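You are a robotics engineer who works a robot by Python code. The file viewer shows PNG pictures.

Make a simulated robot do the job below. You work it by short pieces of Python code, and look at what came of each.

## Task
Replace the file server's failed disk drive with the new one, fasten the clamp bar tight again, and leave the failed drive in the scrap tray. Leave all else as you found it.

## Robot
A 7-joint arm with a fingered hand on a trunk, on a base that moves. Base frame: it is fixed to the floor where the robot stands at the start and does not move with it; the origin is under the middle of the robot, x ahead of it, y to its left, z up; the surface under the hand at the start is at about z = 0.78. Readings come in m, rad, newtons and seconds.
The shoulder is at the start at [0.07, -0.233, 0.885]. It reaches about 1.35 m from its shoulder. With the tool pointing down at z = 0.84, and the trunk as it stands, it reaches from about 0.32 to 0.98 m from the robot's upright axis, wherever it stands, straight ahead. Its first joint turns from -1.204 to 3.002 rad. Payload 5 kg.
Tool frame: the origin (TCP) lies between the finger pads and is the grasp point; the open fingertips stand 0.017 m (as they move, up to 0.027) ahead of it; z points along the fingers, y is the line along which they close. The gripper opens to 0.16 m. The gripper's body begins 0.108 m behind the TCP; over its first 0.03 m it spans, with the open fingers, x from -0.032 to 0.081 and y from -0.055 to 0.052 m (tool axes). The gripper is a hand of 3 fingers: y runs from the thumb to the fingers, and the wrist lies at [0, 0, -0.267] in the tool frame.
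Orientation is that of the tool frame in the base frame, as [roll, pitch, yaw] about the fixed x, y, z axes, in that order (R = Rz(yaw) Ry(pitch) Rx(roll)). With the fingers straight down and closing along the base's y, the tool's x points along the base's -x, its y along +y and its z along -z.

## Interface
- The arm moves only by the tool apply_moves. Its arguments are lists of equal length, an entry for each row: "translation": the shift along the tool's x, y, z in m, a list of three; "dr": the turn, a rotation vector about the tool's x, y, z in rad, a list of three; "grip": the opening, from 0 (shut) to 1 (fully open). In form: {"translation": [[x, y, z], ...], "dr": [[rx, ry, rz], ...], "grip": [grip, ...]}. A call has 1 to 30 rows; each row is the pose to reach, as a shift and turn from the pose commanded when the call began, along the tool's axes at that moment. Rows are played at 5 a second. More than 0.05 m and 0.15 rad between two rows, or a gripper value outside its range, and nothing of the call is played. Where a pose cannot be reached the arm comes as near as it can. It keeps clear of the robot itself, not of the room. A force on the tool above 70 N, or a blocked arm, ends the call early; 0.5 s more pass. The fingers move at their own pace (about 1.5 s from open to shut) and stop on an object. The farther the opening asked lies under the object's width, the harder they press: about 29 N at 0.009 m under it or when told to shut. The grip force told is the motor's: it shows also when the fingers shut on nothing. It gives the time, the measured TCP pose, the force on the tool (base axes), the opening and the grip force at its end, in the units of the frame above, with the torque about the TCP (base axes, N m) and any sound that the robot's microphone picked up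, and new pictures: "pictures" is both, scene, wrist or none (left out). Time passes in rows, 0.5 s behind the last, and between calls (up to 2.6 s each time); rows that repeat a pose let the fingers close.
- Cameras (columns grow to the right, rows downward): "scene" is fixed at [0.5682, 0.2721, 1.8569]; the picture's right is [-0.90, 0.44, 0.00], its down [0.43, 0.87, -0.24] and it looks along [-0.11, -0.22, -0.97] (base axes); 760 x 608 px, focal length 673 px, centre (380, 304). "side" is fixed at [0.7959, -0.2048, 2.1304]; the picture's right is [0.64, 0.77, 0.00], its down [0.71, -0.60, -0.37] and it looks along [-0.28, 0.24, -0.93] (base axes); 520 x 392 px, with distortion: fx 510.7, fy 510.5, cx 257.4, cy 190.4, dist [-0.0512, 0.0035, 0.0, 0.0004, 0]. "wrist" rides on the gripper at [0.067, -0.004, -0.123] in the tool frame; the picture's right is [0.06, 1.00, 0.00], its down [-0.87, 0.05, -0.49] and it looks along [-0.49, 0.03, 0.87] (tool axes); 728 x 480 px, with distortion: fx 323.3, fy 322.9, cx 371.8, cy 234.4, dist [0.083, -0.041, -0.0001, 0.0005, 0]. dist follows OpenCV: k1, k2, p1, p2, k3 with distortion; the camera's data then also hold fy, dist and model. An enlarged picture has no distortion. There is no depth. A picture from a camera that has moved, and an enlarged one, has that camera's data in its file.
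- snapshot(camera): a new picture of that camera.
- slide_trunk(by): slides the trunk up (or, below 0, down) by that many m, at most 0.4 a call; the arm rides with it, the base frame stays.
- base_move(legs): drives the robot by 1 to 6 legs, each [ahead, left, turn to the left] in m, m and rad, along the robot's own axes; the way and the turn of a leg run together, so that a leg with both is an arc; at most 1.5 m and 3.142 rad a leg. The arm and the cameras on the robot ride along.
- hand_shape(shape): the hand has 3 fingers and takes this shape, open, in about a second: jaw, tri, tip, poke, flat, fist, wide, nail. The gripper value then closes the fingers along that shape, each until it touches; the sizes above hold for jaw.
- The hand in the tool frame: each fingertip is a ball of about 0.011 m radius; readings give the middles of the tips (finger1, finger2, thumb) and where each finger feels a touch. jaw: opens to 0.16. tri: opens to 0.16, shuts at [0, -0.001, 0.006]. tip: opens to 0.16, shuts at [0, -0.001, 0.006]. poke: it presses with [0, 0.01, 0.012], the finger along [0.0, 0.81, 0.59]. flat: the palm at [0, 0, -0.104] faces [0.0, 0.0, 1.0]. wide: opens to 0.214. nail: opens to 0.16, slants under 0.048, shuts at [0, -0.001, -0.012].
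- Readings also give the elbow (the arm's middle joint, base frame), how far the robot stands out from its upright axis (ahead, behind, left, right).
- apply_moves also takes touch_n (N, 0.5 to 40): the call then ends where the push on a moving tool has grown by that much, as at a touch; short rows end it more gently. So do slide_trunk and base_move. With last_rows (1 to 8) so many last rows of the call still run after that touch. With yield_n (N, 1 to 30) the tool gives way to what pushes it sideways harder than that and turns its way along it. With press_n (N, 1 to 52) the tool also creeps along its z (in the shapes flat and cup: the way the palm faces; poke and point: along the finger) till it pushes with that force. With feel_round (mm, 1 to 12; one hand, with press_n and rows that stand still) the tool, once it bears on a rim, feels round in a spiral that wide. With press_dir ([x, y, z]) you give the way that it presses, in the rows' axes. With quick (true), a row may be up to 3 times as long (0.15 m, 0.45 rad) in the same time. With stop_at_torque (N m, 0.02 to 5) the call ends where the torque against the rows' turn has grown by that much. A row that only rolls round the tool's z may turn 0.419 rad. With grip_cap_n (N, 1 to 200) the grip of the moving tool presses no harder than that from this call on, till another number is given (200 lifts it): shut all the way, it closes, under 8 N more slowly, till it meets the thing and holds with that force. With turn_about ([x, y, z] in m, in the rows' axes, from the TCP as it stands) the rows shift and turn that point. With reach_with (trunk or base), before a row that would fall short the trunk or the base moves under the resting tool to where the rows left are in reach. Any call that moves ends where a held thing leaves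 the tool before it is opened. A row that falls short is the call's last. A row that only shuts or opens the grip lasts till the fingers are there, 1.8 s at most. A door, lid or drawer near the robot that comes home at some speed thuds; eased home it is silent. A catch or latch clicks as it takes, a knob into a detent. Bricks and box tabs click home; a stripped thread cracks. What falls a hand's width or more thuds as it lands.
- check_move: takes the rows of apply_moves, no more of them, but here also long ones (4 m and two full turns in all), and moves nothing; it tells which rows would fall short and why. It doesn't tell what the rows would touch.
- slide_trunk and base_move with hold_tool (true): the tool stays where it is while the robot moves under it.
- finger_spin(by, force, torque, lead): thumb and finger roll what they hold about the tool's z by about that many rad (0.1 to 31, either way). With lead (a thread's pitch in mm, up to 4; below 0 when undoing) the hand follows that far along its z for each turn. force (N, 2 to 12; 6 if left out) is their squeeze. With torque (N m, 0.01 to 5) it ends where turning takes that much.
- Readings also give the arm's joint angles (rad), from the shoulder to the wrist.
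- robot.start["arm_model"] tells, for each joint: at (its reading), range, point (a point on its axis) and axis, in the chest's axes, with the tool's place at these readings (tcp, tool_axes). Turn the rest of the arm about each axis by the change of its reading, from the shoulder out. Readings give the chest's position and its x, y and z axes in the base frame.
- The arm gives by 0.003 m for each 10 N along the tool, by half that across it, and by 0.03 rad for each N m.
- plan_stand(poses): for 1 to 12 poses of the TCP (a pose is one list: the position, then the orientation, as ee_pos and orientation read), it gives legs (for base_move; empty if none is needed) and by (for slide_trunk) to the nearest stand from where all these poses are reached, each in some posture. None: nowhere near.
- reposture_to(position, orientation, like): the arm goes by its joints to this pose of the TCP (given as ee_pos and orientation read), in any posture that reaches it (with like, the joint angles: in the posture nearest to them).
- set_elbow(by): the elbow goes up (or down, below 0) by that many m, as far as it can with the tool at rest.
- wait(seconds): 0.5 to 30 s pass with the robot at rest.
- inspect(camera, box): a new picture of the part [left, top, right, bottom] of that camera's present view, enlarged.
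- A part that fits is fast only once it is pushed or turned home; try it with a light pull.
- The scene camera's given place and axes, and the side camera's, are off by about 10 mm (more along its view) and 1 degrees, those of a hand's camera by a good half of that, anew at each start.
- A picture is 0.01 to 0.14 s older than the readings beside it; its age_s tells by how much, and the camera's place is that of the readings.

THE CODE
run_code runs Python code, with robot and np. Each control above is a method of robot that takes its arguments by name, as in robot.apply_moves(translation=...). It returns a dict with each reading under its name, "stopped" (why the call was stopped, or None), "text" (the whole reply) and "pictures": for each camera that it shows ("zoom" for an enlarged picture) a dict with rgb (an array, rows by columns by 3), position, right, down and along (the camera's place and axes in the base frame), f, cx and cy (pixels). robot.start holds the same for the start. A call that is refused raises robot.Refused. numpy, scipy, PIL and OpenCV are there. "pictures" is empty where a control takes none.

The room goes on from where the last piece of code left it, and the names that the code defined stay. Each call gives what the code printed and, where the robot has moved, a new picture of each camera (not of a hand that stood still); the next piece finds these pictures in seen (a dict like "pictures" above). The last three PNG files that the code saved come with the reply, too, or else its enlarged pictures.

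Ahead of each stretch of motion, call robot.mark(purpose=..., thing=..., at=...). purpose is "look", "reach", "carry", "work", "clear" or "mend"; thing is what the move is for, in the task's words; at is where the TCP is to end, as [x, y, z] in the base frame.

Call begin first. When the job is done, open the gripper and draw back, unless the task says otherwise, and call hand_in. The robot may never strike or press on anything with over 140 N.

Request:
begin()

```text
The code runs in /workdir/runs/start0.
t: 0.0
ee_pos: [0.41, 0.2521, 1.1026]
orientation: [-3.14, -0.002, 3.141]
force: [0.3, -0.2, -0.3]
moment: [0.04, 0.01, -0.02]
finger_gap: 0.1596
gripper_force: 0.0
shape: jaw
fingertips: [[0.0164, 0.0905, 0.007], [-0.0145, 0.0902, 0.0063], [0.0006, -0.0925, 0.0052]]
joint angles: [2.714, -0.026, -1.595, 1.585, -1.461, 1.14, 1.667]
elbow: [0.3014, -0.185, 1.3939]
trunk travel left (down, up): [-0.275, 0.665]
robot x, y, heading: [-0.0006, 0.0006, -0.006]
stands out: [0.463, 0.28, 0.354, 0.305]
chest position: [0.002, -0.0004, 0.8849]
chest axes: [[1.0, 0.0, -0.0026], [0.0, 1.0, 0.0008], [0.0026, -0.0008, 1.0]]
at 0 s; pictures: scene, wrist, side
```

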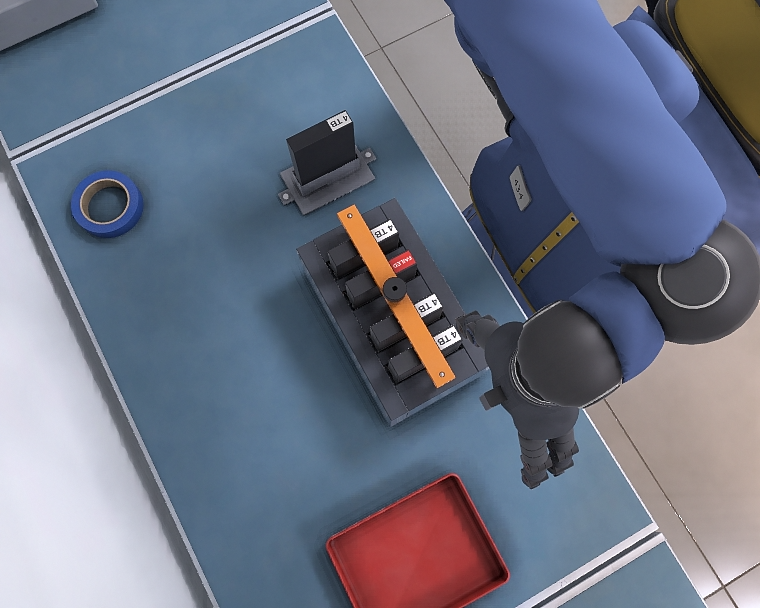

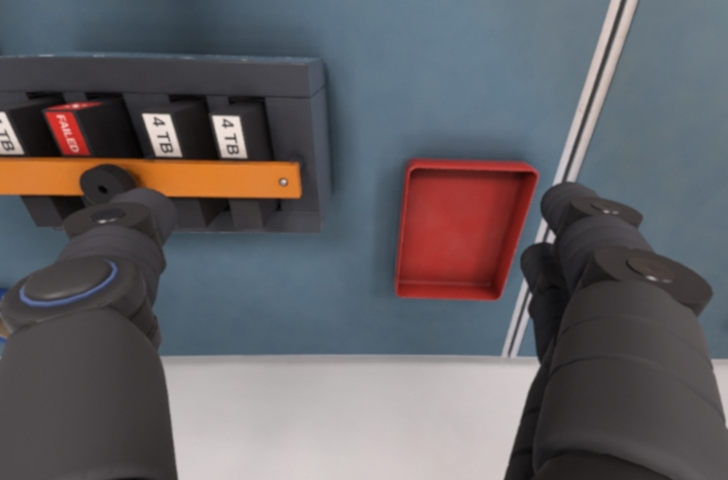

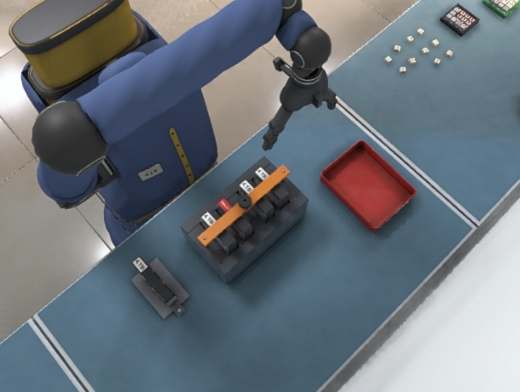

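```python
print(robot.start.keys())
print(robot.start['arm_model'])
r1=robot.inspect(camera='scene', box=[280,180,500,430])
r2=robot.inspect(camera='scene', box=[260,90,400,230])
r3=robot.inspect(camera='side', box=[170,140,320,290])
for k,v in robot.start['pictures'].items(): print(k,{a:b for a,b in v.items() if a!='rgb'})
print({a:b for a,b in r1['pictures']['zoom'].items() if a!='rgb'}, r1['pictures']['zoom']['rgb'].shape)
print(r1['text'])
```

```text
dict_keys(['stopped', 'text', 't', 'ee_pos', 'orientation', 'force', 'moment', 'finger_gap', 'gripper_force', 'shape', 'fingertips', 'joint angles', 'elbow', 'trunk travel left (down, up)', 'robot x, y, heading', 'stands out', 'chest position', 'chest axes', 'pictures', 'arm_model'])
{'at': [2.71434, -0.02531, -1.59471, 1.58528, -1.46032, 1.14005, 1.66627], 'range': [[-1.15192, 2.96706], [-0.40143, 2.56563], [-2.56563, 2.56563], [0.03491, 2.51327], [-1.46608, 1.46608], [-2.00713, 2.00713], [-3.00197, 3.00197]], 'point': [[0.0677, -0.1446, 0.0008], [0.0677, -0.2325, 0.0009], [0.1371, -0.2281, 0.1543], [0.2995, -0.1802, 0.5111], [0.3173, 0.245, 0.5256], [0.4027, 0.2531, 0.4866], [0.4029, 0.2531, 0.4316]], 'axis': [[0.0, -1.0, 0.0008], [0.9112, -0.0003, -0.4121], [0.4119, 0.0261, 0.9108], [-0.9111, 0.0242, 0.4114], [0.412, 0.0405, 0.9103], [-0.0951, 0.9955, -0.0012], [0.0039, -0.0008, -1.0]], 'slides': [False, False, False, False, False, False, False], 'tcp': [0.4037, 0.2529, 0.2199], 'tool_axes': [[-1.0, 0.0002, -0.0039], [0.0002, 1.0, -0.0008], [0.0039, -0.0008, -1.0]]}
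scene {'position': array([0.5682, 0.2721, 1.8569]), 'right': array([-0.8969,  0.4422,  0.    ]), 'down': array([ 0.429 ,  0.8702, -0.2425]), 'along': array([-0.1072, -0.2175, -0.9702]), 'f': 673.2, 'cx': 380.0, 'cy': 304.0, 'age_s': 0.108}
wrist {'position': array([0.344 , 0.2461, 1.2244]), 'right': array([-6.160e-02,  9.981e-01,  9.000e-04]), 'down': array([0.8698, 0.0532, 0.4907]), 'along': array([ 0.4897,  0.031 , -0.8714]), 'f': 323.3, 'cx': 371.8, 'cy': 234.4, 'fy': 322.9, 'dist': array([ 0.083 , -0.041 , -0.0001,  0.0005,  0.    ]), 'model': 'radial', 'age_s': 0.046}
side {'position': array([ 0.7959, -0.2048,  2.1304]), 'right': array([0.6405, 0.768 , 0.    ]), 'down': array([ 0.714 , -0.5955, -0.3681]), 'along': array([-0.2827,  0.2358, -0.9298]), 'f': 510.7, 'cx': 257.4, 'cy': 190.4, 'fy': 510.5, 'dist': array([-0.0512,  0.0035,  0.    ,  0.0004,  0.    ]), 'model': 'radial', 'age_s': 0.101}
{'position': array([0.5682, 0.2721, 1.8569]), 'right': array([-0.8969,  0.4422,  0.    ]), 'down': array([ 0.429 ,  0.8702, -0.2425]), 'along': array([-0.1072, -0.2175, -0.9702]), 'f': 1637.2, 'cx': 355.7, 'cy': 301.6, 'age_s': 0.108} (608, 760, 3)
2.43 times; it has an f, cx and cy of its own
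at 0 s; pictures: 002_zoom.png, 003_zoom.png, 004_zoom.png
```

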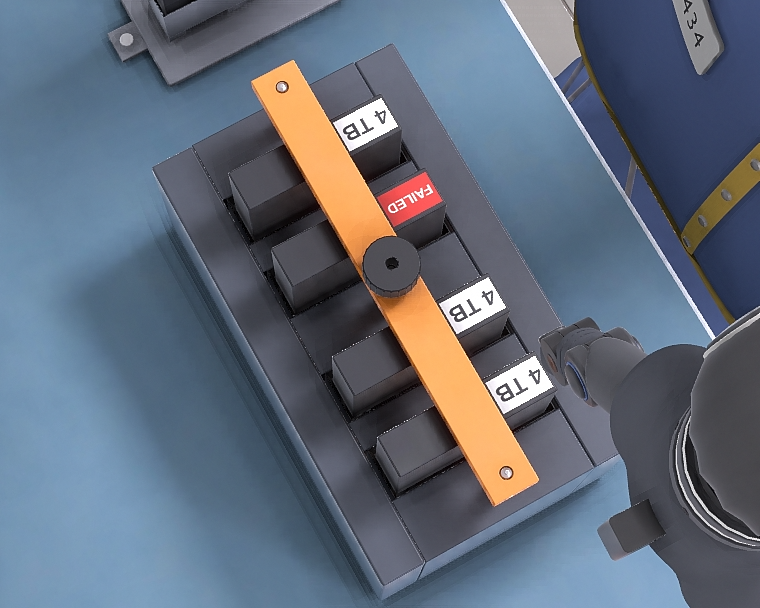

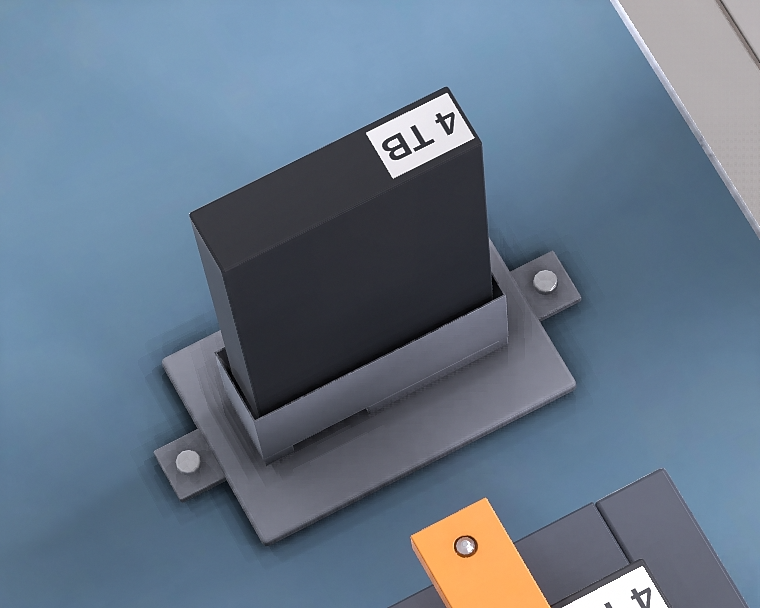

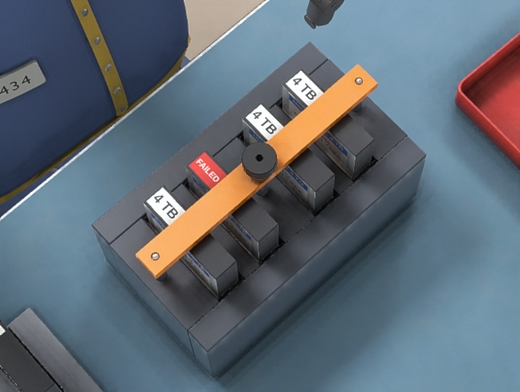

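```python
r4=robot.inspect(camera='scene', box=[340,240,450,330])
r5=robot.inspect(camera='wrist', box=[0,40,340,260])
r6=robot.inspect(camera='side', box=[115,245,205,325])
```

```text
at 0 s; pictures: 005_zoom.png, 006_zoom.png, 007_zoom.png
```

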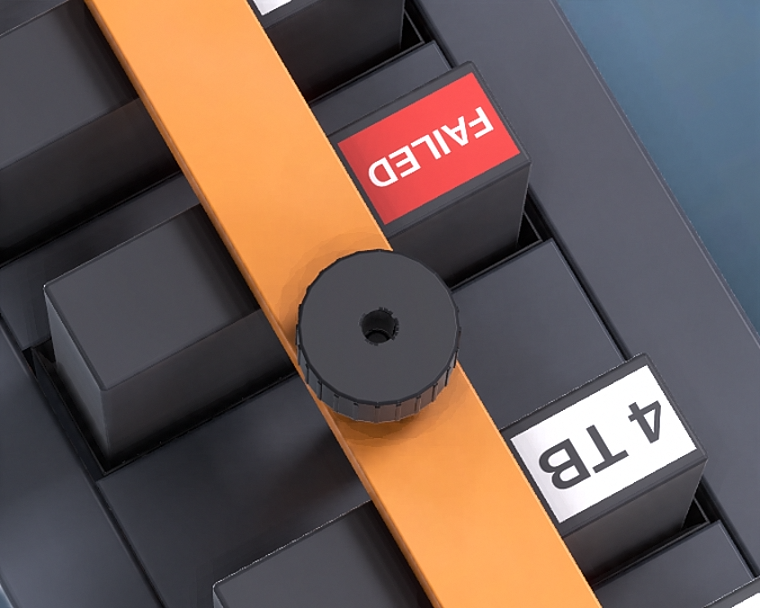

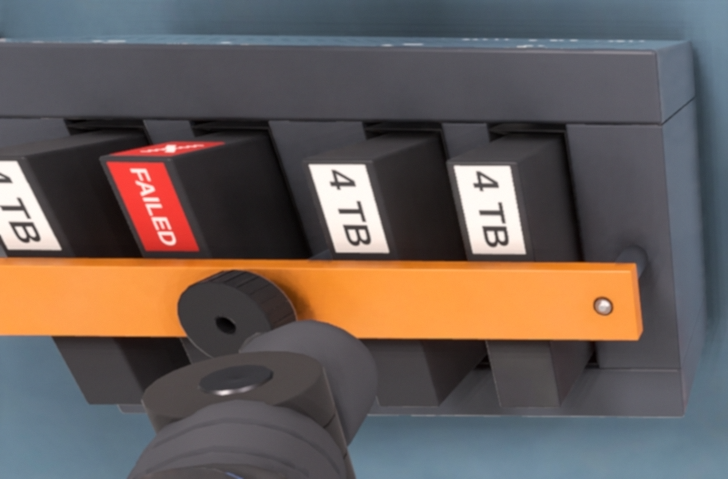

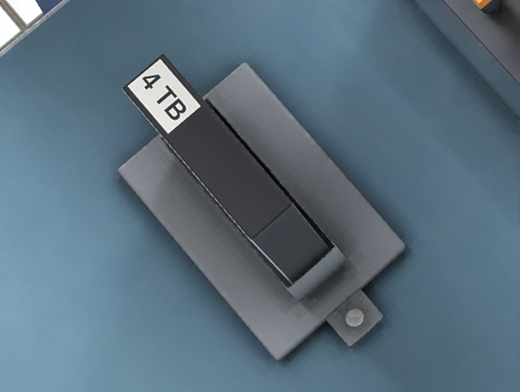

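```python
r7=robot.inspect(camera='side', box=[185,175,275,265])
r8=robot.inspect(camera='scene', box=[390,310,500,420])
r9=robot.inspect(camera='wrist', box=[0,90,170,230])
```

```text
at 0 s; pictures: 008_zoom.png, 009_zoom.png, 010_zoom.png
```

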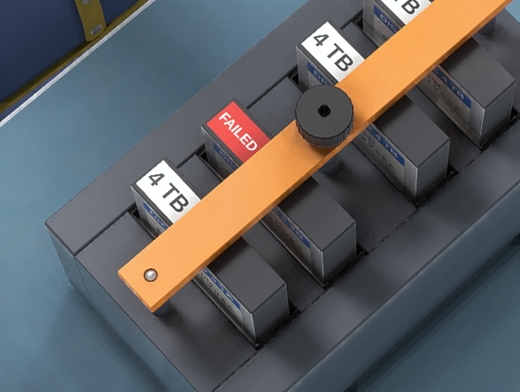

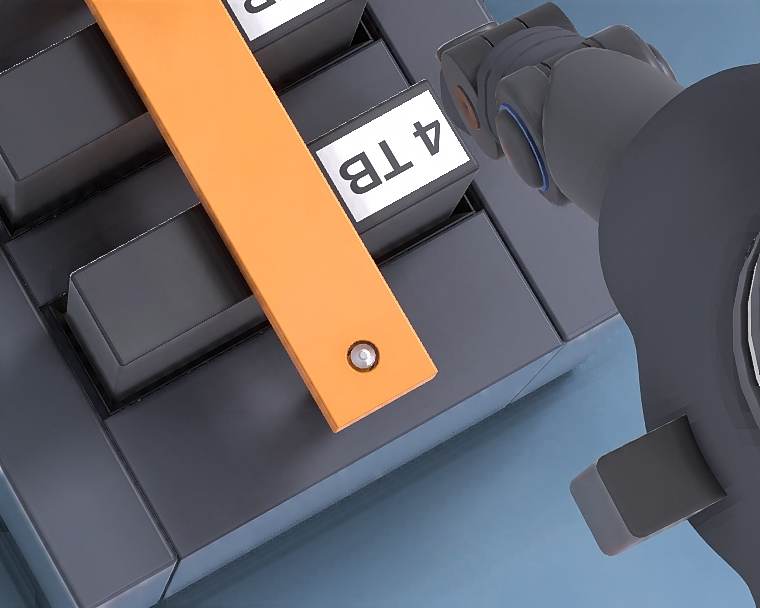

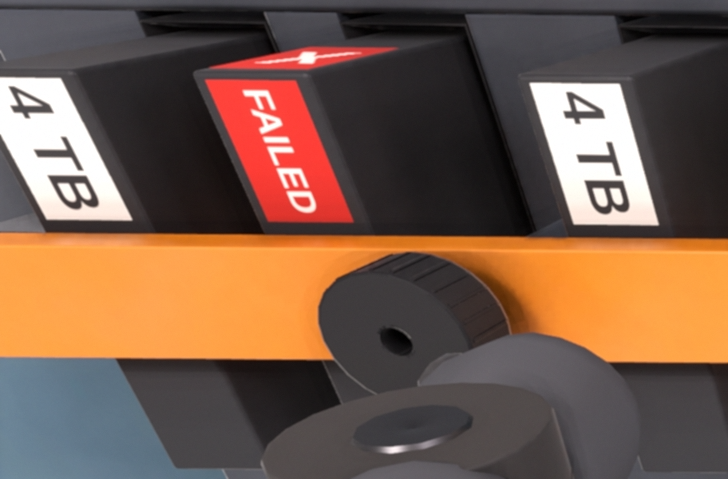

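```python
import cv2
from scipy.spatial.transform import Rotation as Rot
from PIL import Image, ImageDraw
np.set_printoptions(precision=4,suppress=True,linewidth=150)
Z=lambda r:r['pictures']['zoom']
def ray(c,uv):
    u,v=uv
    x=(u-c['cx'])/c['f']; y=(v-c['cy'])/c.get('fy',c['f'])
    if c.get('dist') is not None:
        K=np.array([[c['f'],0,c['cx']],[0,c.get('fy',c['f']),c['cy']],[0,0,1]])
        x,y=cv2.undistortPoints(np.array([[[u,v]]],float),K,np.array(c['dist']))[0,0]
    d=x*np.array(c['right'])+y*np.array(c['down'])+np.array(c['along'])
    return np.array(c['position']),d/np.linalg.norm(d)
def proj(c,P):
    p=np.array(P)-np.array(c['position']); x=p@c['right']/(p@c['along']); y=p@c['down']/(p@c['along'])
    if c.get('dist') is not None:
        k1,k2,p1,p2,k3=c['dist']; r2=x*x+y*y; s=1+k1*r2+k2*r2*r2+k3*r2**3
        x,y=x*s+2*p1*x*y+p2*(r2+2*x*x), y*s+p1*(r2+2*y*y)+2*p2*x*y
    return np.array([c['cx']+c['f']*x,c['cy']+c.get('fy',c['f'])*y])
def tri(obs):
    A=np.zeros((3,3));b=np.zeros(3);rs=[]
    for c,uv in obs:
        o,d=ray(c,uv);M=np.eye(3)-np.outer(d,d);A+=M;b+=M@o;rs.append((o,M))
    P=np.linalg.solve(A,b)
    return P,np.array([np.linalg.norm(M@(P-o)) for o,M in rs])
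def onz(c,uv,z):
    o,d=ray(c,uv); return o+d*(z-o[2])/d[2]
S0=robot.start['pictures']
pts={
'pinA':[(Z(r2),(465,546)),(Z(r7),(151,275))],
'pinB':[(Z(r8),(363,355)),(Z(r3),(359,81)),(Z(r5),(603,306))],
'nut':[(Z(r4),(379,326)),(Z(r7),(324,110)),(Z(r9),(396,341))],
'f_nl':[(Z(r4),(472,72)),(Z(r7),(206,124)),(Z(r9),(205,79))],
'f_nr':[(Z(r4),(521,153)),(Z(r7),(233,101)),(Z(r9),(296,80))],
'd4_nr':[(Z(r8),(470,160)),(Z(r3),(301,71)),(Z(r5),(512,166))],
'box_nr':[(Z(r3),(309,42)),(Z(r5),(657,52))],
'box_fr':[(Z(r3),(426,154)),(Z(r5),(683,414)),(Z(r1),(385,598))],
'box_nl':[(Z(r7),(46,222)),(Z(r1),(391,44))],
'new_nl':[(Z(r2),(447,88)),(Z(r6),(123,88))],
'new_nr':[(Z(r2),(481,140)),(Z(r6),(163,55))],
'new_fl':[(Z(r2),(191,214)),(Z(r6),(251,239))],
'new_fr':[(Z(r2),(225,270)),(Z(r6),(293,204))],
'bolt':[(Z(r2),(188,461)),(Z(r6),(355,317))],
}
for k,o in pts.items():
    print(k,*tri(o))
    if len(o)==3:
        print('    ',tri(o[:2])[0],tri([o[0],o[2]])[0],tri(o[1:])[0])
```

```text
pinA [ 0.4446 -0.0783  0.923 ] [0.0013 0.0013]
pinB [0.441  0.1825 0.9603] [0.0126 0.0076 0.0068]
     [0.4292 0.19   0.9144] [0.4387 0.1899 0.9837] [0.4435 0.1757 0.9625]
nut [0.4471 0.0542 0.9851] [0.0118 0.0082 0.0059]
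     [0.4368 0.0554 0.9435] [0.4446 0.0681 1.0057] [0.4498 0.0469 0.9859]
f_nl [0.4005 0.0048 0.9513] [0.0125 0.0081 0.0064]
     [0.3879 0.0044 0.9074] [0.4005 0.0233 0.9778] [ 0.4031 -0.0029  0.9522]
f_nr [0.3994 0.0252 0.9514] [0.0126 0.0081 0.0065]
     [0.3866 0.0256 0.907 ] [0.3994 0.0431 0.979 ] [0.402  0.0175 0.9521]
d4_nr [0.393  0.1498 0.9477] [0.0127 0.0074 0.0071]
     [0.379  0.156  0.9017] [0.3934 0.1618 0.9834] [0.3956 0.143  0.9495]
box_nr [0.3569 0.1875 0.8922] [0.0029 0.0029]
box_fr [0.5255 0.2057 0.892 ] [0.0097 0.0092 0.0169]
     [0.5258 0.1962 0.8982] [0.5165 0.217  0.8349] [0.5236 0.2115 0.9074]
box_nl [ 0.358  -0.0995  0.8543] [0.0015 0.0015]
new_nl [ 0.3694 -0.254   0.8922] [0.001 0.001]
new_nr [ 0.3682 -0.2285  0.8936] [0.0004 0.0004]
new_fl [ 0.4744 -0.2486  0.8937] [0.0013 0.0013]
new_fr [ 0.4732 -0.2224  0.8944] [0.0006 0.0006]
bolt [ 0.5053 -0.2348  0.7316] [0.0021 0.0021]
at 0 s; pictures: none, as the robot has not moved
```

```python
r10=robot.inspect(camera='scene', box=[440,290,620,500])
r11=robot.inspect(camera='side', box=[245,50,365,160])
r12=robot.inspect(camera='side', box=[310,130,430,240])
for n in ['scene','side','wrist']:
    print(n)
    tips=np.array(robot.start['fingertips']); R0=Rot.from_euler('xyz',robot.start['orientation']).as_matrix()
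    for t in tips:
        P=np.array(robot.start['ee_pos'])+R0@t
        print(P, proj(S0[n],P), proj(Z(r10),P), proj(Z(r11),P))
```

```text
scene
[0.3936 0.3426 1.0955] [550.3072 459.2173] [438.7864 489.8969] [334.4011 151.3552]
[0.4245 0.3423 1.0961] [525.797  471.7253] [367.8225 526.1112] [365.8193 181.8469]
[0.4093 0.1596 1.0975] [460.2201 319.6447] [177.9595  85.7958] [141.0717 322.946 ]
side
[0.3936 0.3426 1.0955] [326.1987  92.2835] [438.7864 489.8969] [334.4011 151.3552]
[0.4245 0.3423 1.0961] [335.0726 100.8799] [367.8225 526.1112] [365.8193 181.8469]
[0.4093 0.1596 1.0975] [271.6516 140.5878] [177.9595  85.7958] [141.0717 322.946 ]
wrist
[0.3936 0.3426 1.0955] [594.0047 198.7832] [438.7864 489.8969] [334.4011 151.3552]
[0.4245 0.3423 1.0961] [567.2181 260.6292] [367.8225 526.1112] [365.8193 181.8469]
[0.4093 0.1596 1.0975] [157.0125 210.6231] [177.9595  85.7958] [141.0717 322.946 ]
at 0 s; pictures: 011_zoom.png, 012_zoom.png, 013_zoom.png
```

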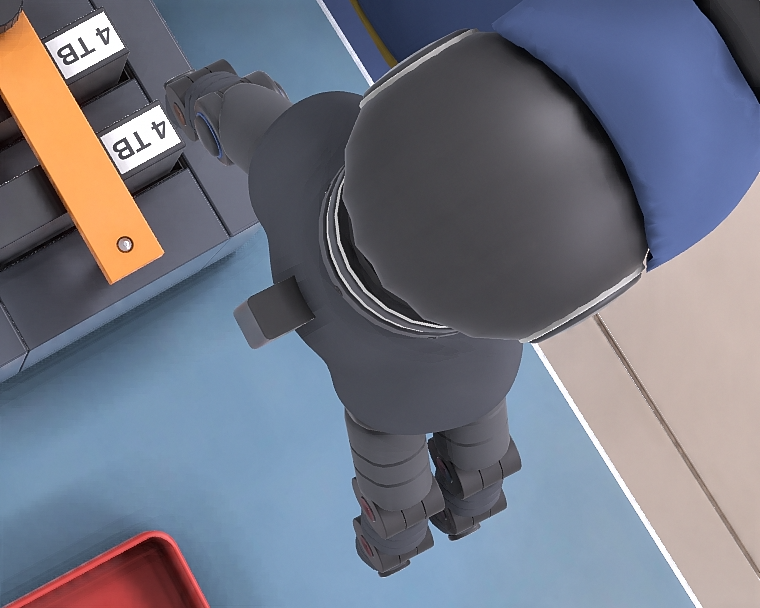

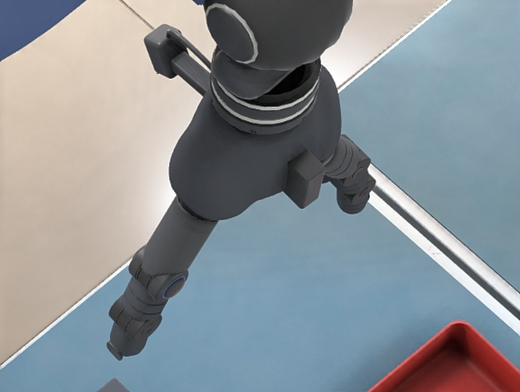

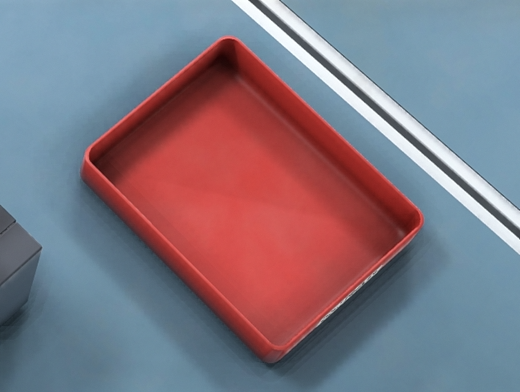

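```python
r13=robot.inspect(camera='scene', box=[315,460,520,608])
r14=robot.inspect(camera='wrist', box=[380,140,660,320])
r15=robot.inspect(camera='wrist', box=[40,160,260,320])
```

```text
at 0 s; pictures: 014_zoom.png, 015_zoom.png, 016_zoom.png
```

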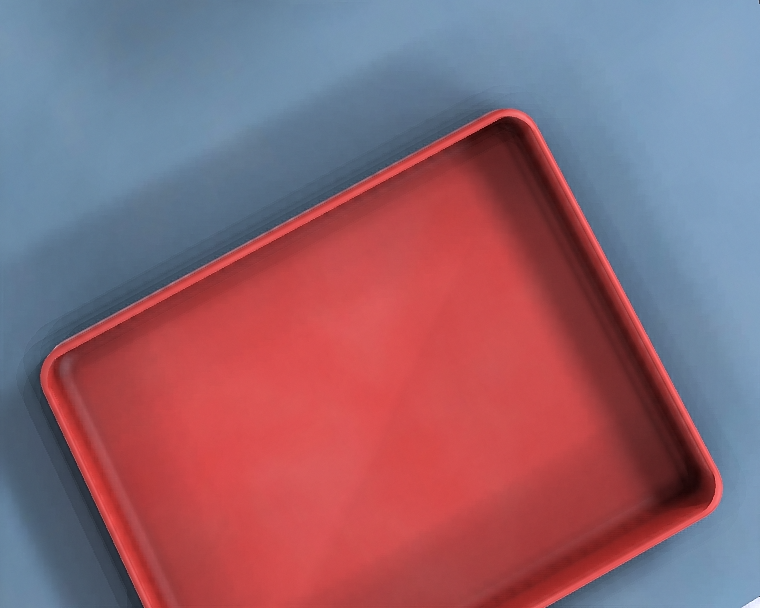

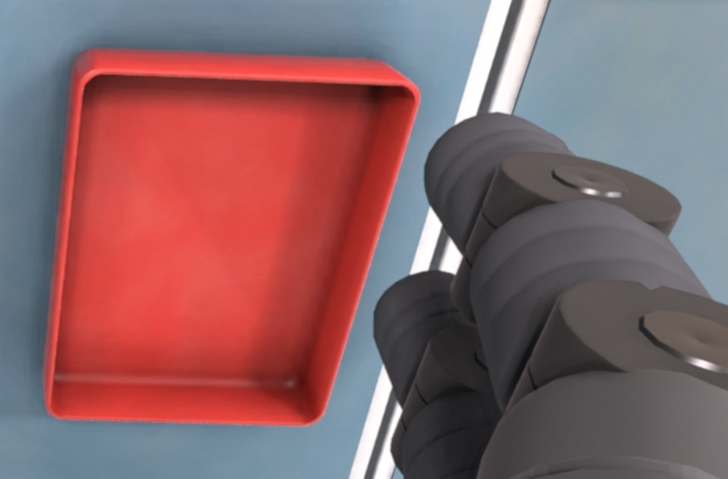

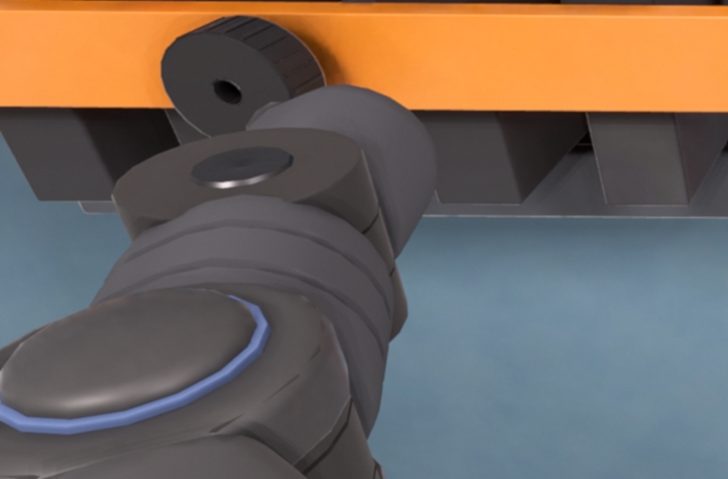

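```python
from scipy.optimize import least_squares
def camkind(c):
    p=np.array(c['position'])
    if np.linalg.norm(p-S0['scene']['position'])<0.02: return 'scene'
    if np.linalg.norm(p-S0['side']['position'])<0.02: return 'side'
    return 'wrist'
def corr(c,d=None):
    if d is None: d=CAL[camkind(c)]
    M=np.array([c['right'],c['down'],c['along']]).T
    U,_,Vt=np.linalg.svd(M); M=U@Vt
    M2=M@Rot.from_rotvec(d[3:6]).as_matrix()
    o={k:v for k,v in c.items()}
    o['position']=np.array(c['position'])+M@d[:3]
    o['right'],o['down'],o['along']=M2.T
    return o
pts['tray_nl']=[(Z(r13),(516,113)),(Z(r12),(89,154)),(Z(r14),(85,74))]
pts['tray_nr']=[(Z(r13),(715,499)),(Z(r12),(229,39)),(Z(r14),(415,89))]
pts['tray_fl']=[(Z(r13),(47,363)),(Z(r12),(274,349)),(Z(r14),(52,415))]
pts['tray_fr']=[(Z(r12),(421,219)),(Z(r14),(319,421))]
pts['barB_n']=[(Z(r8),(437,372)),(Z(r3),(359,64)),(Z(r5),(636,265))]
pts['barB_f']=[(Z(r8),(338,428)),(Z(r3),(378,86)),(Z(r5),(641,339))]
pts['barA_n']=[(Z(r2),(487,498)),(Z(r7),(118,272))]
pts['barA_f']=[(Z(r2),(411,536)),(Z(r7),(151,307))]
tipsW=[np.array(robot.start['ee_pos'])+R0@t for t in tips]
known=[(Z(r10),(455,515),tipsW[0],7),(Z(r10),(387,552),tipsW[1],7),(Z(r10),(193,110),tipsW[2],7),
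       (Z(r11),(129,338),tipsW[2],5),(Z(r11),(353,196),tipsW[1],5)]
zpri={'bolt':(0.786,0.006)}
same=[('pinA','pinB'),('barA_n','barB_n'),('barA_f','barB_f'),('barA_n','barA_f'),('f_nl','f_nr'),('f_nl','d4_nr'),('box_nr','box_fr'),('box_nr','box_nl'),
 ('new_nl','new_nr'),('new_nl','new_fl'),('new_nl','new_fr'),('tray_nl','tray_nr'),('tray_nl','tray_fl'),('tray_nl','tray_fr')]
def BA(verbose=True):
    global CAL,PT
    names=list(pts); kinds=['scene','side','wrist']
    x0=np.concatenate([np.zeros(18)]+[tri(pts[n])[0] for n in names])
    sig={'scene':[.008,.008,.015,.012,.012,.012],'side':[.008,.008,.015,.012,.012,.012],'wrist':[.004,.004,.006,.007,.007,.007]}
    def f(x,det=False):
        D={k:x[6*i:6*i+6] for i,k in enumerate(kinds)}; P={n:x[18+3*i:21+3*i] for i,n in enumerate(names)}
        res=[D[k]/sig[k] for k in kinds]; cache={}
        def cc(c):
            if id(c) not in cache: cache[id(c)]=corr(c,D[camkind(c)])
            return cache[id(c)]
        for n in names:
            for c,uv in pts[n]:
                e=proj(cc(c),P[n])-uv
                s=np.hypot(1.2,0.0004*c['f']/np.linalg.norm(P[n]-c['position']))*(2 if n.startswith('tray') else 1)
                res.append(e/s)
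                if det and np.linalg.norm(e/s)>2: print('  resid',n,camkind(c),e)
        for c,uv,Pk,s in known: res.append((proj(cc(c),Pk)-uv)/s)
        for n,(z,s) in zpri.items(): res.append([(P[n][2]-z)/s])
        for a,b in same: res.append([(P[a][2]-P[b][2])/0.0007])
        return np.concatenate(res)
    s=least_squares(f,x0,loss='soft_l1',x_scale=0.01)
    CAL={k:s.x[6*i:6*i+6] for i,k in enumerate(kinds)}; PT={n:s.x[18+3*i:21+3*i] for i,n in enumerate(names)}
    cov=np.linalg.inv(s.jac.T@s.jac); sd=np.sqrt(np.diag(cov))
    if verbose:
        f(s.x,True); print('cost',s.cost); print(CAL)
        for i,n in enumerate(names): print(n,PT[n],sd[18+3*i:21+3*i])
BA()
```

```text
resid box_fr scene [  0.0089 -12.4858]
cost 21.37138976204653
{'scene': array([-0.0041, -0.0016,  0.0036,  0.0082, -0.0029, -0.0037]), 'side': array([ 0.0001, -0.0046, -0.0021,  0.0036,  0.0057, -0.002 ]), 'wrist': array([ 0.0029, -0.0003, -0.0032,  0.0009,  0.0056,  0.0044])}
pinA [ 0.4543 -0.0723  0.9693] [0.0027 0.0034 0.0038]
pinB [0.4407 0.1836 0.9695] [0.0018 0.0018 0.0037]
nut [0.4471 0.056  0.9911] [0.0021 0.0024 0.0037]
f_nl [0.4007 0.0071 0.9579] [0.0023 0.0028 0.0038]
f_nr [0.3996 0.0273 0.958 ] [0.0022 0.0027 0.0038]
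d4_nr [0.3934 0.1515 0.958 ] [0.0019 0.0019 0.0038]
box_nr [0.3561 0.1959 0.9036] [0.002  0.0019 0.0042]
box_fr [0.5234 0.205  0.9035] [0.0022 0.0022 0.0042]
box_nl [ 0.3715 -0.093   0.9037] [0.0031 0.0037 0.0042]
new_nl [ 0.3824 -0.2416  0.9386] [0.0036 0.0048 0.004 ]
new_nr [ 0.3808 -0.2175  0.9387] [0.0035 0.0046 0.0041]
new_fl [ 0.4827 -0.2366  0.9384] [0.0036 0.0048 0.004 ]
new_fr [ 0.4813 -0.2116  0.9386] [0.0034 0.0046 0.004 ]
bolt [ 0.5129 -0.2227  0.7865] [0.0039 0.0049 0.0049]
tray_nl [0.4704 0.311  0.8185] [0.0023 0.0023 0.0053]
tray_nr [0.4683 0.4732 0.8185] [0.0025 0.0029 0.0053]
tray_fl [0.6808 0.3145 0.8186] [0.0032 0.0028 0.0053]
tray_fr [0.6784 0.4784 0.8185] [0.0035 0.0037 0.0053]
barB_n [0.4257 0.1954 0.9664] [0.0018 0.0017 0.0038]
barB_f [0.4541 0.1965 0.9671] [0.0018 0.0017 0.0038]
barA_n [ 0.4405 -0.0851  0.9667] [0.0027 0.0035 0.0037]
barA_f [ 0.4682 -0.0837  0.967 ] [0.0028 0.0035 0.0037]
at 0 s; pictures: none, as the robot has not moved
```

```python
ST={'last':robot.start,'cmdP':np.array(robot.start['ee_pos']),'cmdR':Rot.from_euler('xyz',robot.start['orientation']),'grip':1.0}
def Rdown(yaw_deg):
    # yaw 0: tool x = -X, tool y = +Y
    return Rot.from_euler('z',np.radians(yaw_deg))*Rot.from_matrix(np.diag([-1.,1,-1]))
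def rel(P,R,P0=None,R0=None):
    P0=ST['cmdP'] if P0 is None else P0; R0=ST['cmdR'] if R0 is None else R0
    return R0.inv().apply(np.array(P)-P0).tolist(), (R0.inv()*R).as_rotvec().tolist()
for yaw in [93,-87]:
    seq=[([0.447,0.056,1.08],yaw),([0.447,0.056,0.985],yaw),([0.63,0.056,1.03],yaw),([0.63,0.056,0.795],yaw),([0.45,0.02,1.08],yaw),([0.57,0.39,0.92],yaw),([0.43,-0.227,1.08],yaw),([0.43,-0.227,0.92],yaw)]
    T=[];D=[]
    for P,y in seq:
        t,d=rel(P,Rdown(y));T.append(t);D.append(d)
    r=robot.check_move(translation=T,dr=D,grip=[1]*len(T)); print(yaw,r['text'])
    print(r.keys())
```

```text
93 would fall short: row 6, 7, 8 (row 6: the arm would meet the robot's body; short by 0.036 m and 0.0 rad; another posture of the arm reaches the last pose; with reach_with the robot looks for a place from which the rows are in reach)
fingertips at the last pose, as now bent (base frame): [[0.34, -0.246, 0.912], [0.338, -0.217, 0.912], [0.521, -0.222, 0.915]]
dict_keys(['stopped', 'text', 'would fall short', 'fingertips at the last pose, as now bent (base frame)', 'pictures'])
-87 would fall short: row 1, 2, 3, 4, 5, 6, 7, 8 (row 1: joint 5, 7 at its end (1 is at the shoulder); short by 0.013 m and 0.105 rad; another posture of the arm reaches the last pose; with reach_with the robot looks for a place from which the rows are in reach)
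fingertips at the last pose, as now bent (base frame): [[0.518, -0.207, 0.913], [0.519, -0.237, 0.913], [0.337, -0.232, 0.914]]
dict_keys(['stopped', 'text', 'would fall short', 'fingertips at the last pose, as now bent (base frame)', 'pictures'])
at 0 s; pictures: scene, wrist, side
```

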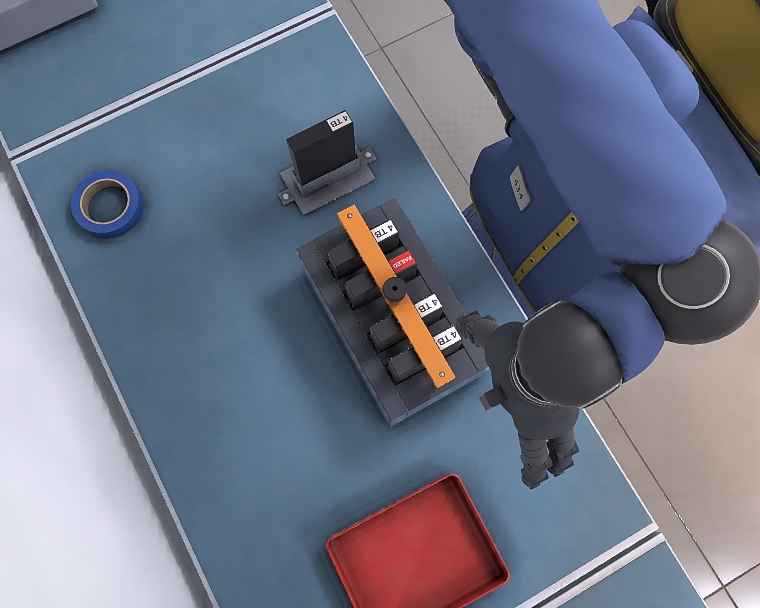

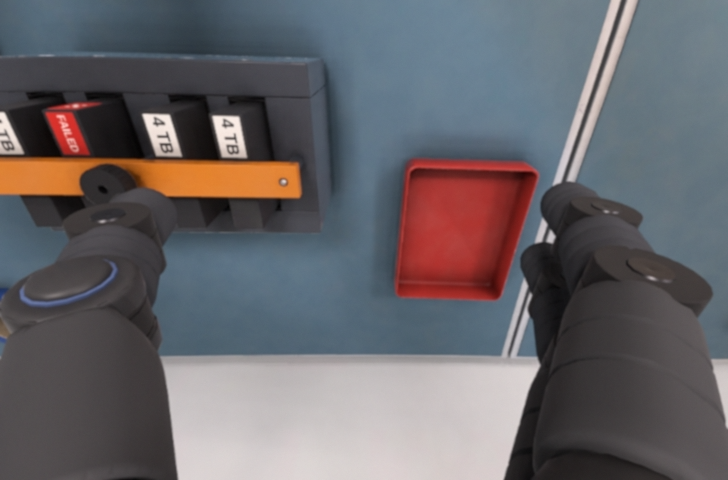

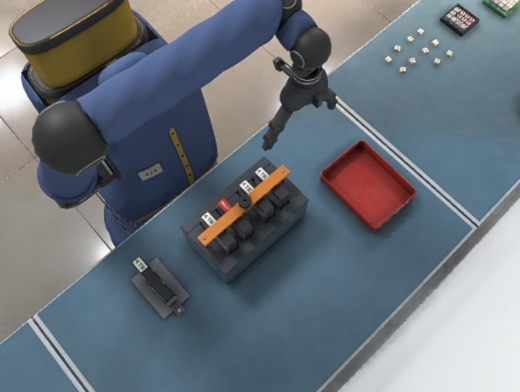

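```python
def chk(seq,P0=None,R0=None):
    T=[];D=[]
    for P,y in seq:
        t,d=rel(P,Rdown(y) if np.isscalar(y) else y,P0,R0);T.append(t);D.append(d)
    r=robot.check_move(translation=T,dr=D,grip=[1]*len(T)); print(r['text'].split('\n')[0]); return r
y=93
chk([([0.447,0.056,1.08],y),([0.447,0.056,0.985],y),([0.447,0.056,1.03],y),([0.62,-0.14,1.0],y),([0.62,-0.14,0.795],y),([0.62,-0.14,1.0],y),([0.447,0.056,1.03],y),([0.63,0.056,1.03],y),([0.63,0.056,0.795],y),([0.63,0.056,1.0],y),([0.45,0.02,1.0],y),([0.45,0.02,0.93],y),([0.45,0.02,1.11],y)])
chk([([0.447,0.056,1.08],y),([0.45,0.02,0.93],y),([0.45,0.02,1.11],y),([0.57,0.39,1.1],y),([0.57,0.39,0.91],y)])
chk([([0.447,0.056,1.08],y),([0.45,0.02,0.93],y),([0.45,0.02,1.11],y),([0.57,0.39,1.1],y),([0.57,0.39,0.91],y),([0.57,0.39,1.03],y),([0.43,-0.227,1.03],y),([0.43,-0.227,0.915],y),([0.43,-0.227,1.11],y),([0.45,0.02,1.11],y),([0.45,0.02,0.93],y)])
chk([([0.447,0.056,1.08],y),([0.43,-0.227,1.03],y),([0.43,-0.227,0.915],y),([0.43,-0.227,1.11],y),([0.45,0.02,1.11],y),([0.45,0.02,0.93],y)])
print(robot.plan_stand(poses=[list(P)+Rdown(93).as_euler('xyz').tolist() for P in [[0.447,0.056,1.1],[0.45,0.02,0.93],[0.63,0.056,0.795],[0.57,0.39,0.91],[0.43,-0.227,0.915],[0.43,-0.227,1.11]]])['text'])
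```

```text
every row is in reach
would fall short: row 4, 5 (row 4: the arm would meet the robot's body; short by 0.073 m and 0.0 rad; another posture of the arm reaches the last pose; with reach_with the robot looks for a place from which the rows are in reach)
would fall short: row 4, 5, 6, 7, 9, 10 (row 4: the arm would meet the robot's body; short by 0.073 m and 0.0 rad; another posture of the arm reaches the last pose; with reach_with the robot looks for a place from which the rows are in reach)
would fall short: row 2, 4, 5 (row 2: joint 1, 5 at its end (1 is at the shoulder); short by 0.025 m and 0.0 rad; another posture of the arm reaches the last pose; with reach_with the robot looks for a place from which the rows are in reach)
legs: []
by: 0.1
at 0 s; pictures: scene, wrist, side
```

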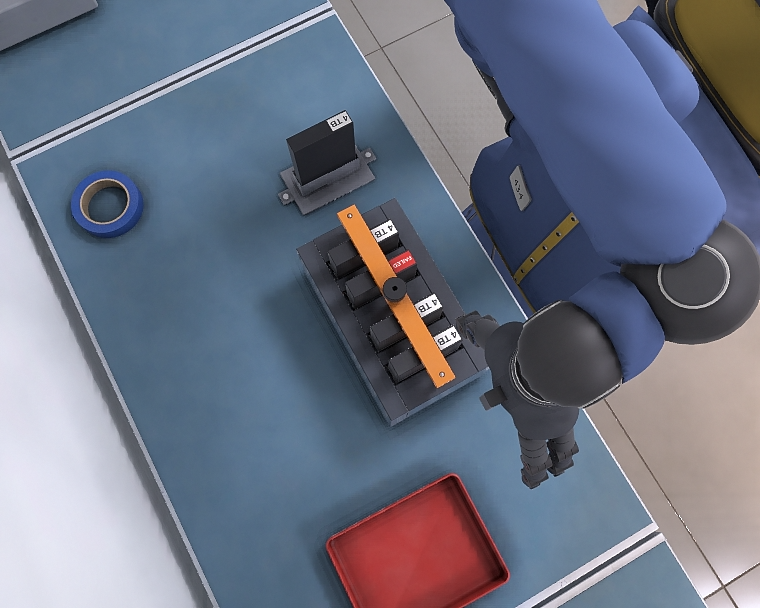

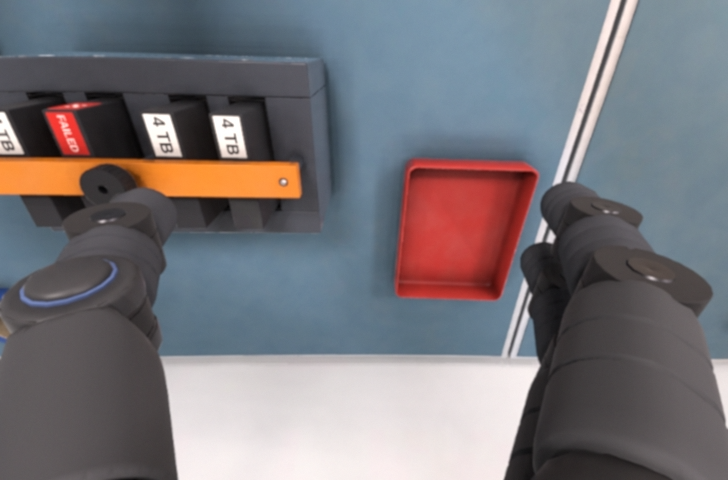

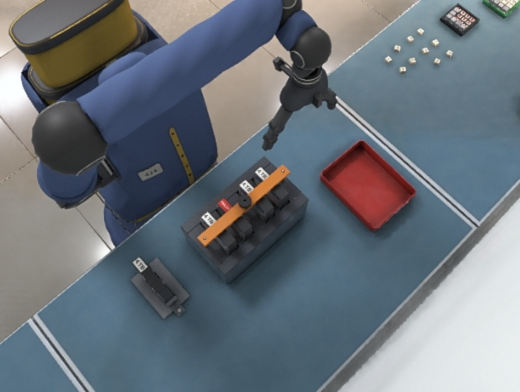

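```python
route=[[0.447,0.056,1.08],[0.447,0.056,0.985],[0.447,0.056,1.03],[0.62,-0.14,1.0],[0.62,-0.14,0.795],[0.62,-0.14,1.0],[0.447,0.056,1.03],[0.63,0.056,1.03],[0.63,0.056,0.795]]
route2=[[0.447,0.056,1.08],[0.45,0.02,0.93],[0.45,0.02,1.11],[0.57,0.39,1.1],[0.57,0.39,0.91],[0.57,0.39,1.03],[0.43,-0.227,1.03],[0.43,-0.227,0.915],[0.43,-0.227,1.11],[0.45,0.02,1.11],[0.45,0.02,0.93]]
for dz in [0.1,0.2,0.3,0.4]:
    print('dz',dz)
    for rt in (route,route2):
        try: chk([(np.array(P)-[0,0,dz],93) for P in rt])
        except robot.Refused as e: print('refused',e)
AM=robot.start['arm_model']
def fk(q):
    R=np.eye(3);t=np.zeros(3);js=[]
    for i in range(7):
        a=np.array(AM['axis'][i]);a/=np.linalg.norm(a);p=np.array(AM['point'][i])
        js.append(R@p+t)
        Ri=Rot.from_rotvec(a*(q[i]-AM['at'][i])).as_matrix()
        t=t+R@(p-Ri@p);R=R@Ri
    return R@np.array(AM['tcp'])+t,R@np.array(AM['tool_axes']).T,js
rg=np.array(AM['range'])
def ik(P,Rt,chz,q0):
    def f(q):
        p,R,_=fk(q)
        u=(q-rg.mean(1))/(np.diff(rg)[:,0]/2)
        return np.concatenate([(p+[0.002,0,chz]-P)*100,Rot.from_matrix(R@Rt.as_matrix().T).as_rotvec()*30,0.1*u**3])
    s=least_squares(f,q0,bounds=(rg[:,0],rg[:,1]));return s.x,np.linalg.norm(s.fun[:6])
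for dz in [0,0.2,0.3]:
    print(dz)
    for P in [[0.447,0.056,0.985],[0.45,0.02,1.11],[0.63,0.056,0.795],[0.57,0.39,1.1],[0.57,0.39,0.91],[0.43,-0.227,0.915],[0.43,-0.227,1.11]]:
        q,e=ik(np.array(P),Rdown(93),0.885+dz,np.clip(AM['at'],rg[:,0]+.01,rg[:,1]-.01));print(P,q.round(2),round(e,3),(fk(q)[2][3]+[0,0,0.885+dz]).round(2))
```

```text
dz 0.1
every row is in reach
would fall short: row 4, 5, 6 (row 4: the arm would meet the robot's body; short by 0.045 m and 0.0 rad; another posture of the arm reaches the last pose; with reach_with the robot looks for a place from which the rows are in reach)
dz 0.2
every row is in reach
would fall short: row 4, 8, 9 (row 4: the arm would meet the robot's body; short by 0.029 m and 0.0 rad; another posture of the arm reaches the last pose; with reach_with the robot looks for a place from which the rows are in reach)
dz 0.3
every row is in reach
would fall short: row 7, 8, 9 (row 7: joint 3, 4 at its end (1 is at the shoulder); short by 0.085 m and 0.017 rad; another posture of the arm reaches the last pose; with reach_with the robot looks for a place from which the rows are in reach)
dz 0.4
every row is in reach
would fall short: row 7, 8, 9, 10 (row 7: joint 3, 4 at its end (1 is at the shoulder); short by 0.122 m and 0.017 rad; another posture of the arm reaches the last pose; with reach_with the robot looks for a place from which the rows are in reach)
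0
[0.447, 0.056, 0.985] [ 2.67  0.34 -1.76  2.07 -1.15  0.99  0.23] 0.0 [ 0.32 -0.38  1.37]
[0.45, 0.02, 1.11] [ 2.93  0.31 -1.97  1.88 -1.24  1.24 -0.1 ] 0.001 [ 0.2  -0.37  1.42]
[0.63, 0.056, 0.795] [ 2.37  0.25 -2.    1.94 -1.09  0.65  0.05] 0.0 [ 0.46 -0.34  1.27]
[0.57, 0.39, 1.1] [ 2.83 -0.36 -2.21  1.18 -0.5   1.48  0.42] 0.001 [ 0.25 -0.01  1.37]
[0.57, 0.39, 0.91] [ 2.53 -0.3  -1.92  1.38 -1.04  1.01  0.19] 0.001 [ 0.38 -0.03  1.31]
[0.43, -0.227, 0.915] [ 2.79  0.83 -2.    2.38 -1.37  0.91 -0.16] 0.001 [ 0.22 -0.62  1.26]
[0.43, -0.227, 1.11] [ 2.97  0.71 -2.05  2.09 -1.47  1.12 -0.39] 5.855 [ 0.16 -0.57  1.32]
0.2
[0.447, 0.056, 0.985] [ 2.38  0.31 -1.77  2.3  -1.06  0.61  0.46] 0.0 [ 0.45 -0.37  1.48]
[0.45, 0.02, 1.11] [ 2.57  0.41 -1.75  2.21 -1.13  0.86  0.3 ] 0.0 [ 0.36 -0.42  1.53]
[0.63, 0.056, 0.795] [ 2.07  0.24 -2.04  2.   -1.07  0.3   0.11] 0.0 [ 0.56 -0.33  1.34]
[0.57, 0.39, 1.1] [ 2.51 -0.3  -1.91  1.4  -1.04  0.99  0.19] 0.001 [ 0.39 -0.03  1.5 ]
[0.57, 0.39, 0.91] [ 2.22 -0.31 -1.88  1.53 -1.06  0.64  0.28] 0.001 [ 0.49 -0.03  1.4 ]
[0.43, -0.227, 0.915] [ 2.78  0.61 -2.57  2.51 -0.8   0.53 -0.02] 2.686 [ 0.26 -0.54  1.52]
[0.43, -0.227, 1.11] [ 2.78  0.83 -2.    2.39 -1.36  0.91 -0.15] 0.001 [ 0.22 -0.62  1.46]
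0.3
[0.447, 0.056, 0.985] [ 2.25  0.25 -1.84  2.36 -1.03  0.4   0.5 ] 0.0 [ 0.51 -0.34  1.52]
[0.45, 0.02, 1.11] [ 2.43  0.38 -1.77  2.32 -1.08  0.66  0.4 ] 0.0 [ 0.42 -0.41  1.59]
[0.63, 0.056, 0.795] [ 1.9   0.22 -2.06  1.97 -1.07  0.15  0.08] 0.0 [ 0.6  -0.32  1.35]
[0.57, 0.39, 1.1] [ 2.36 -0.3  -1.88  1.48 -1.05  0.8   0.25] 0.001 [ 0.44 -0.03  1.55]
[0.57, 0.39, 0.91] [ 2.06 -0.32 -1.9   1.54 -1.09  0.47  0.28] 0.001 [ 0.53 -0.02  1.42]
[0.43, -0.227, 0.915] [ 2.52  0.6  -2.57  2.51 -0.8   0.28 -0.02] 3.575 [ 0.37 -0.53  1.55]
[0.43, -0.227, 1.11] [ 2.77  0.81 -2.2   2.51 -1.13  0.71 -0.02] 0.073 [ 0.23 -0.62  1.56]
at 0 s; pictures: scene, wrist, side
```

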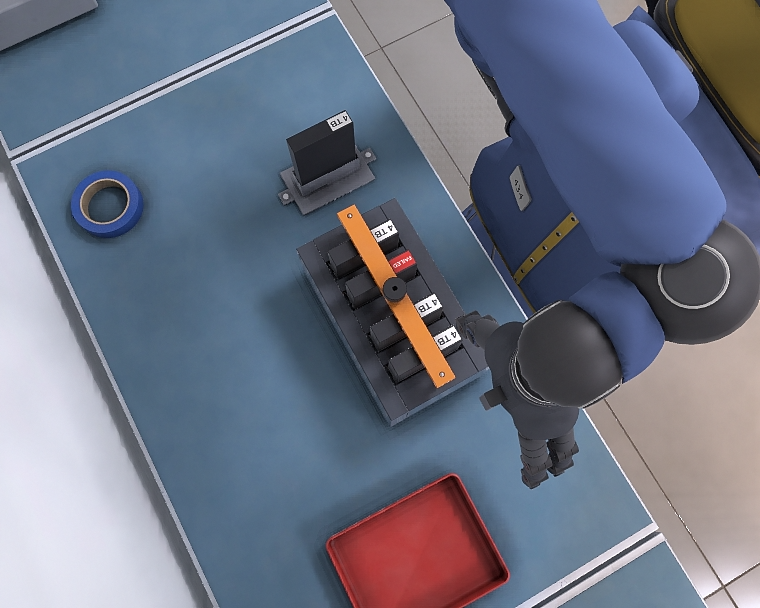

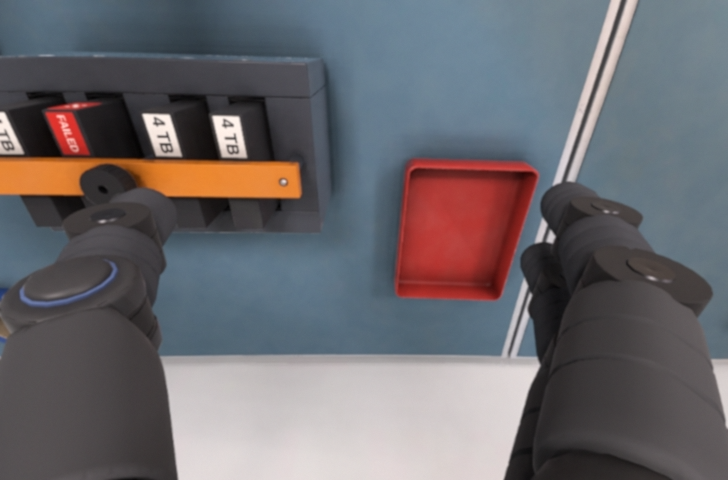

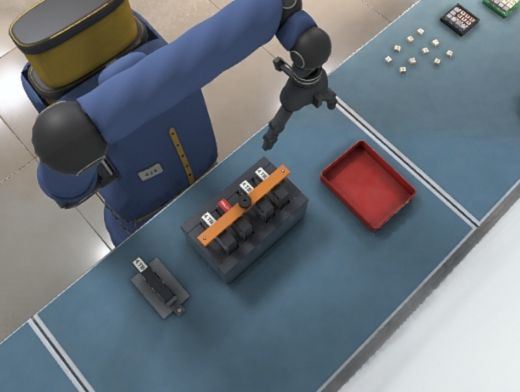

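```python
route2=[[0.447,0.056,1.08],[0.45,0.02,0.93],[0.45,0.02,1.09],[0.57,0.39,1.05],[0.57,0.39,0.91],[0.57,0.39,1.0],[0.45,0.05,1.02],[0.43,-0.227,1.0],[0.43,-0.227,0.915],[0.43,-0.227,1.09],[0.45,0.02,1.09],[0.45,0.02,0.93]]
for dx,dy,dz in [(0,0,0.1),(0,0,0.15),(-0.1,0,0),(-0.15,0,0),(-0.2,0,0),(-0.1,0.1,0),(-0.15,0.1,0),(-0.1,0,0.15),(-0.1,0,0.25),(-0.1,0.08,0.2)]:
    print(dx,dy,dz,end=': ')
    try: chk([(np.array(P)-[dx,dy,dz],93) for P in route2])
    except robot.Refused as e: print('refused',e)
```

```text
0 0 0.1: would fall short: row 4 (row 4: the arm would meet the robot's body; short by 0.038 m and 0.0 rad; another posture of the arm reaches the last pose; with reach_with the robot looks for a place from which the rows are in reach)
0 0 0.15: would fall short: row 4, 9, 10 (row 4: the arm would meet the robot's body; short by 0.03 m and 0.0 rad; another posture of the arm reaches the last pose; with reach_with the robot looks for a place from which the rows are in reach)
-0.1 0 0: would fall short: row 4, 5, 6, 7, 10 (row 4: the arm would meet the robot's body; short by 0.11 m and 0.0 rad; another posture of the arm reaches the last pose; with reach_with the robot looks for a place from which the rows are in reach)
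-0.15 0 0: would fall short: row 4, 5, 6, 7 (row 4: the arm would meet the robot's body; short by 0.148 m and 0.0 rad; another posture of the arm reaches the last pose; with reach_with the robot looks for a place from which the rows are in reach)
-0.2 0 0: would fall short: row 4, 5, 6, 7 (row 4: the arm would meet the robot's body; short by 0.17 m and 0.0 rad; another posture of the arm reaches the last pose; with reach_with the robot looks for a place from which the rows are in reach)
-0.1 0.1 0: would fall short: row 4, 5, 6, 8, 10, 11 (row 4: the arm would meet the robot's body; short by 0.024 m and 0.0 rad; another posture of the arm reaches the last pose; with reach_with the robot looks for a place from which the rows are in reach)
-0.15 0.1 0: would fall short: row 4, 5, 6, 10, 11 (row 4: the arm would meet the robot's body; short by 0.061 m and 0.0 rad; another posture of the arm reaches the last pose; with reach_with the robot looks for a place from which the rows are in reach)
-0.1 0 0.15: would fall short: row 4 (row 4: the arm would meet the robot's body; short by 0.065 m and 0.0 rad; another posture of the arm reaches the last pose; with reach_with the robot looks for a place from which the rows are in reach)
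-0.1 0 0.25: would fall short: row 4 (row 4: the arm would meet the robot's body; short by 0.03 m and 0.0 rad; another posture of the arm reaches the last pose; with reach_with the robot looks for a place from which the rows are in reach)
-0.1 0.08 0.2: every row is in reach
at 0 s; pictures: scene, wrist, side
```

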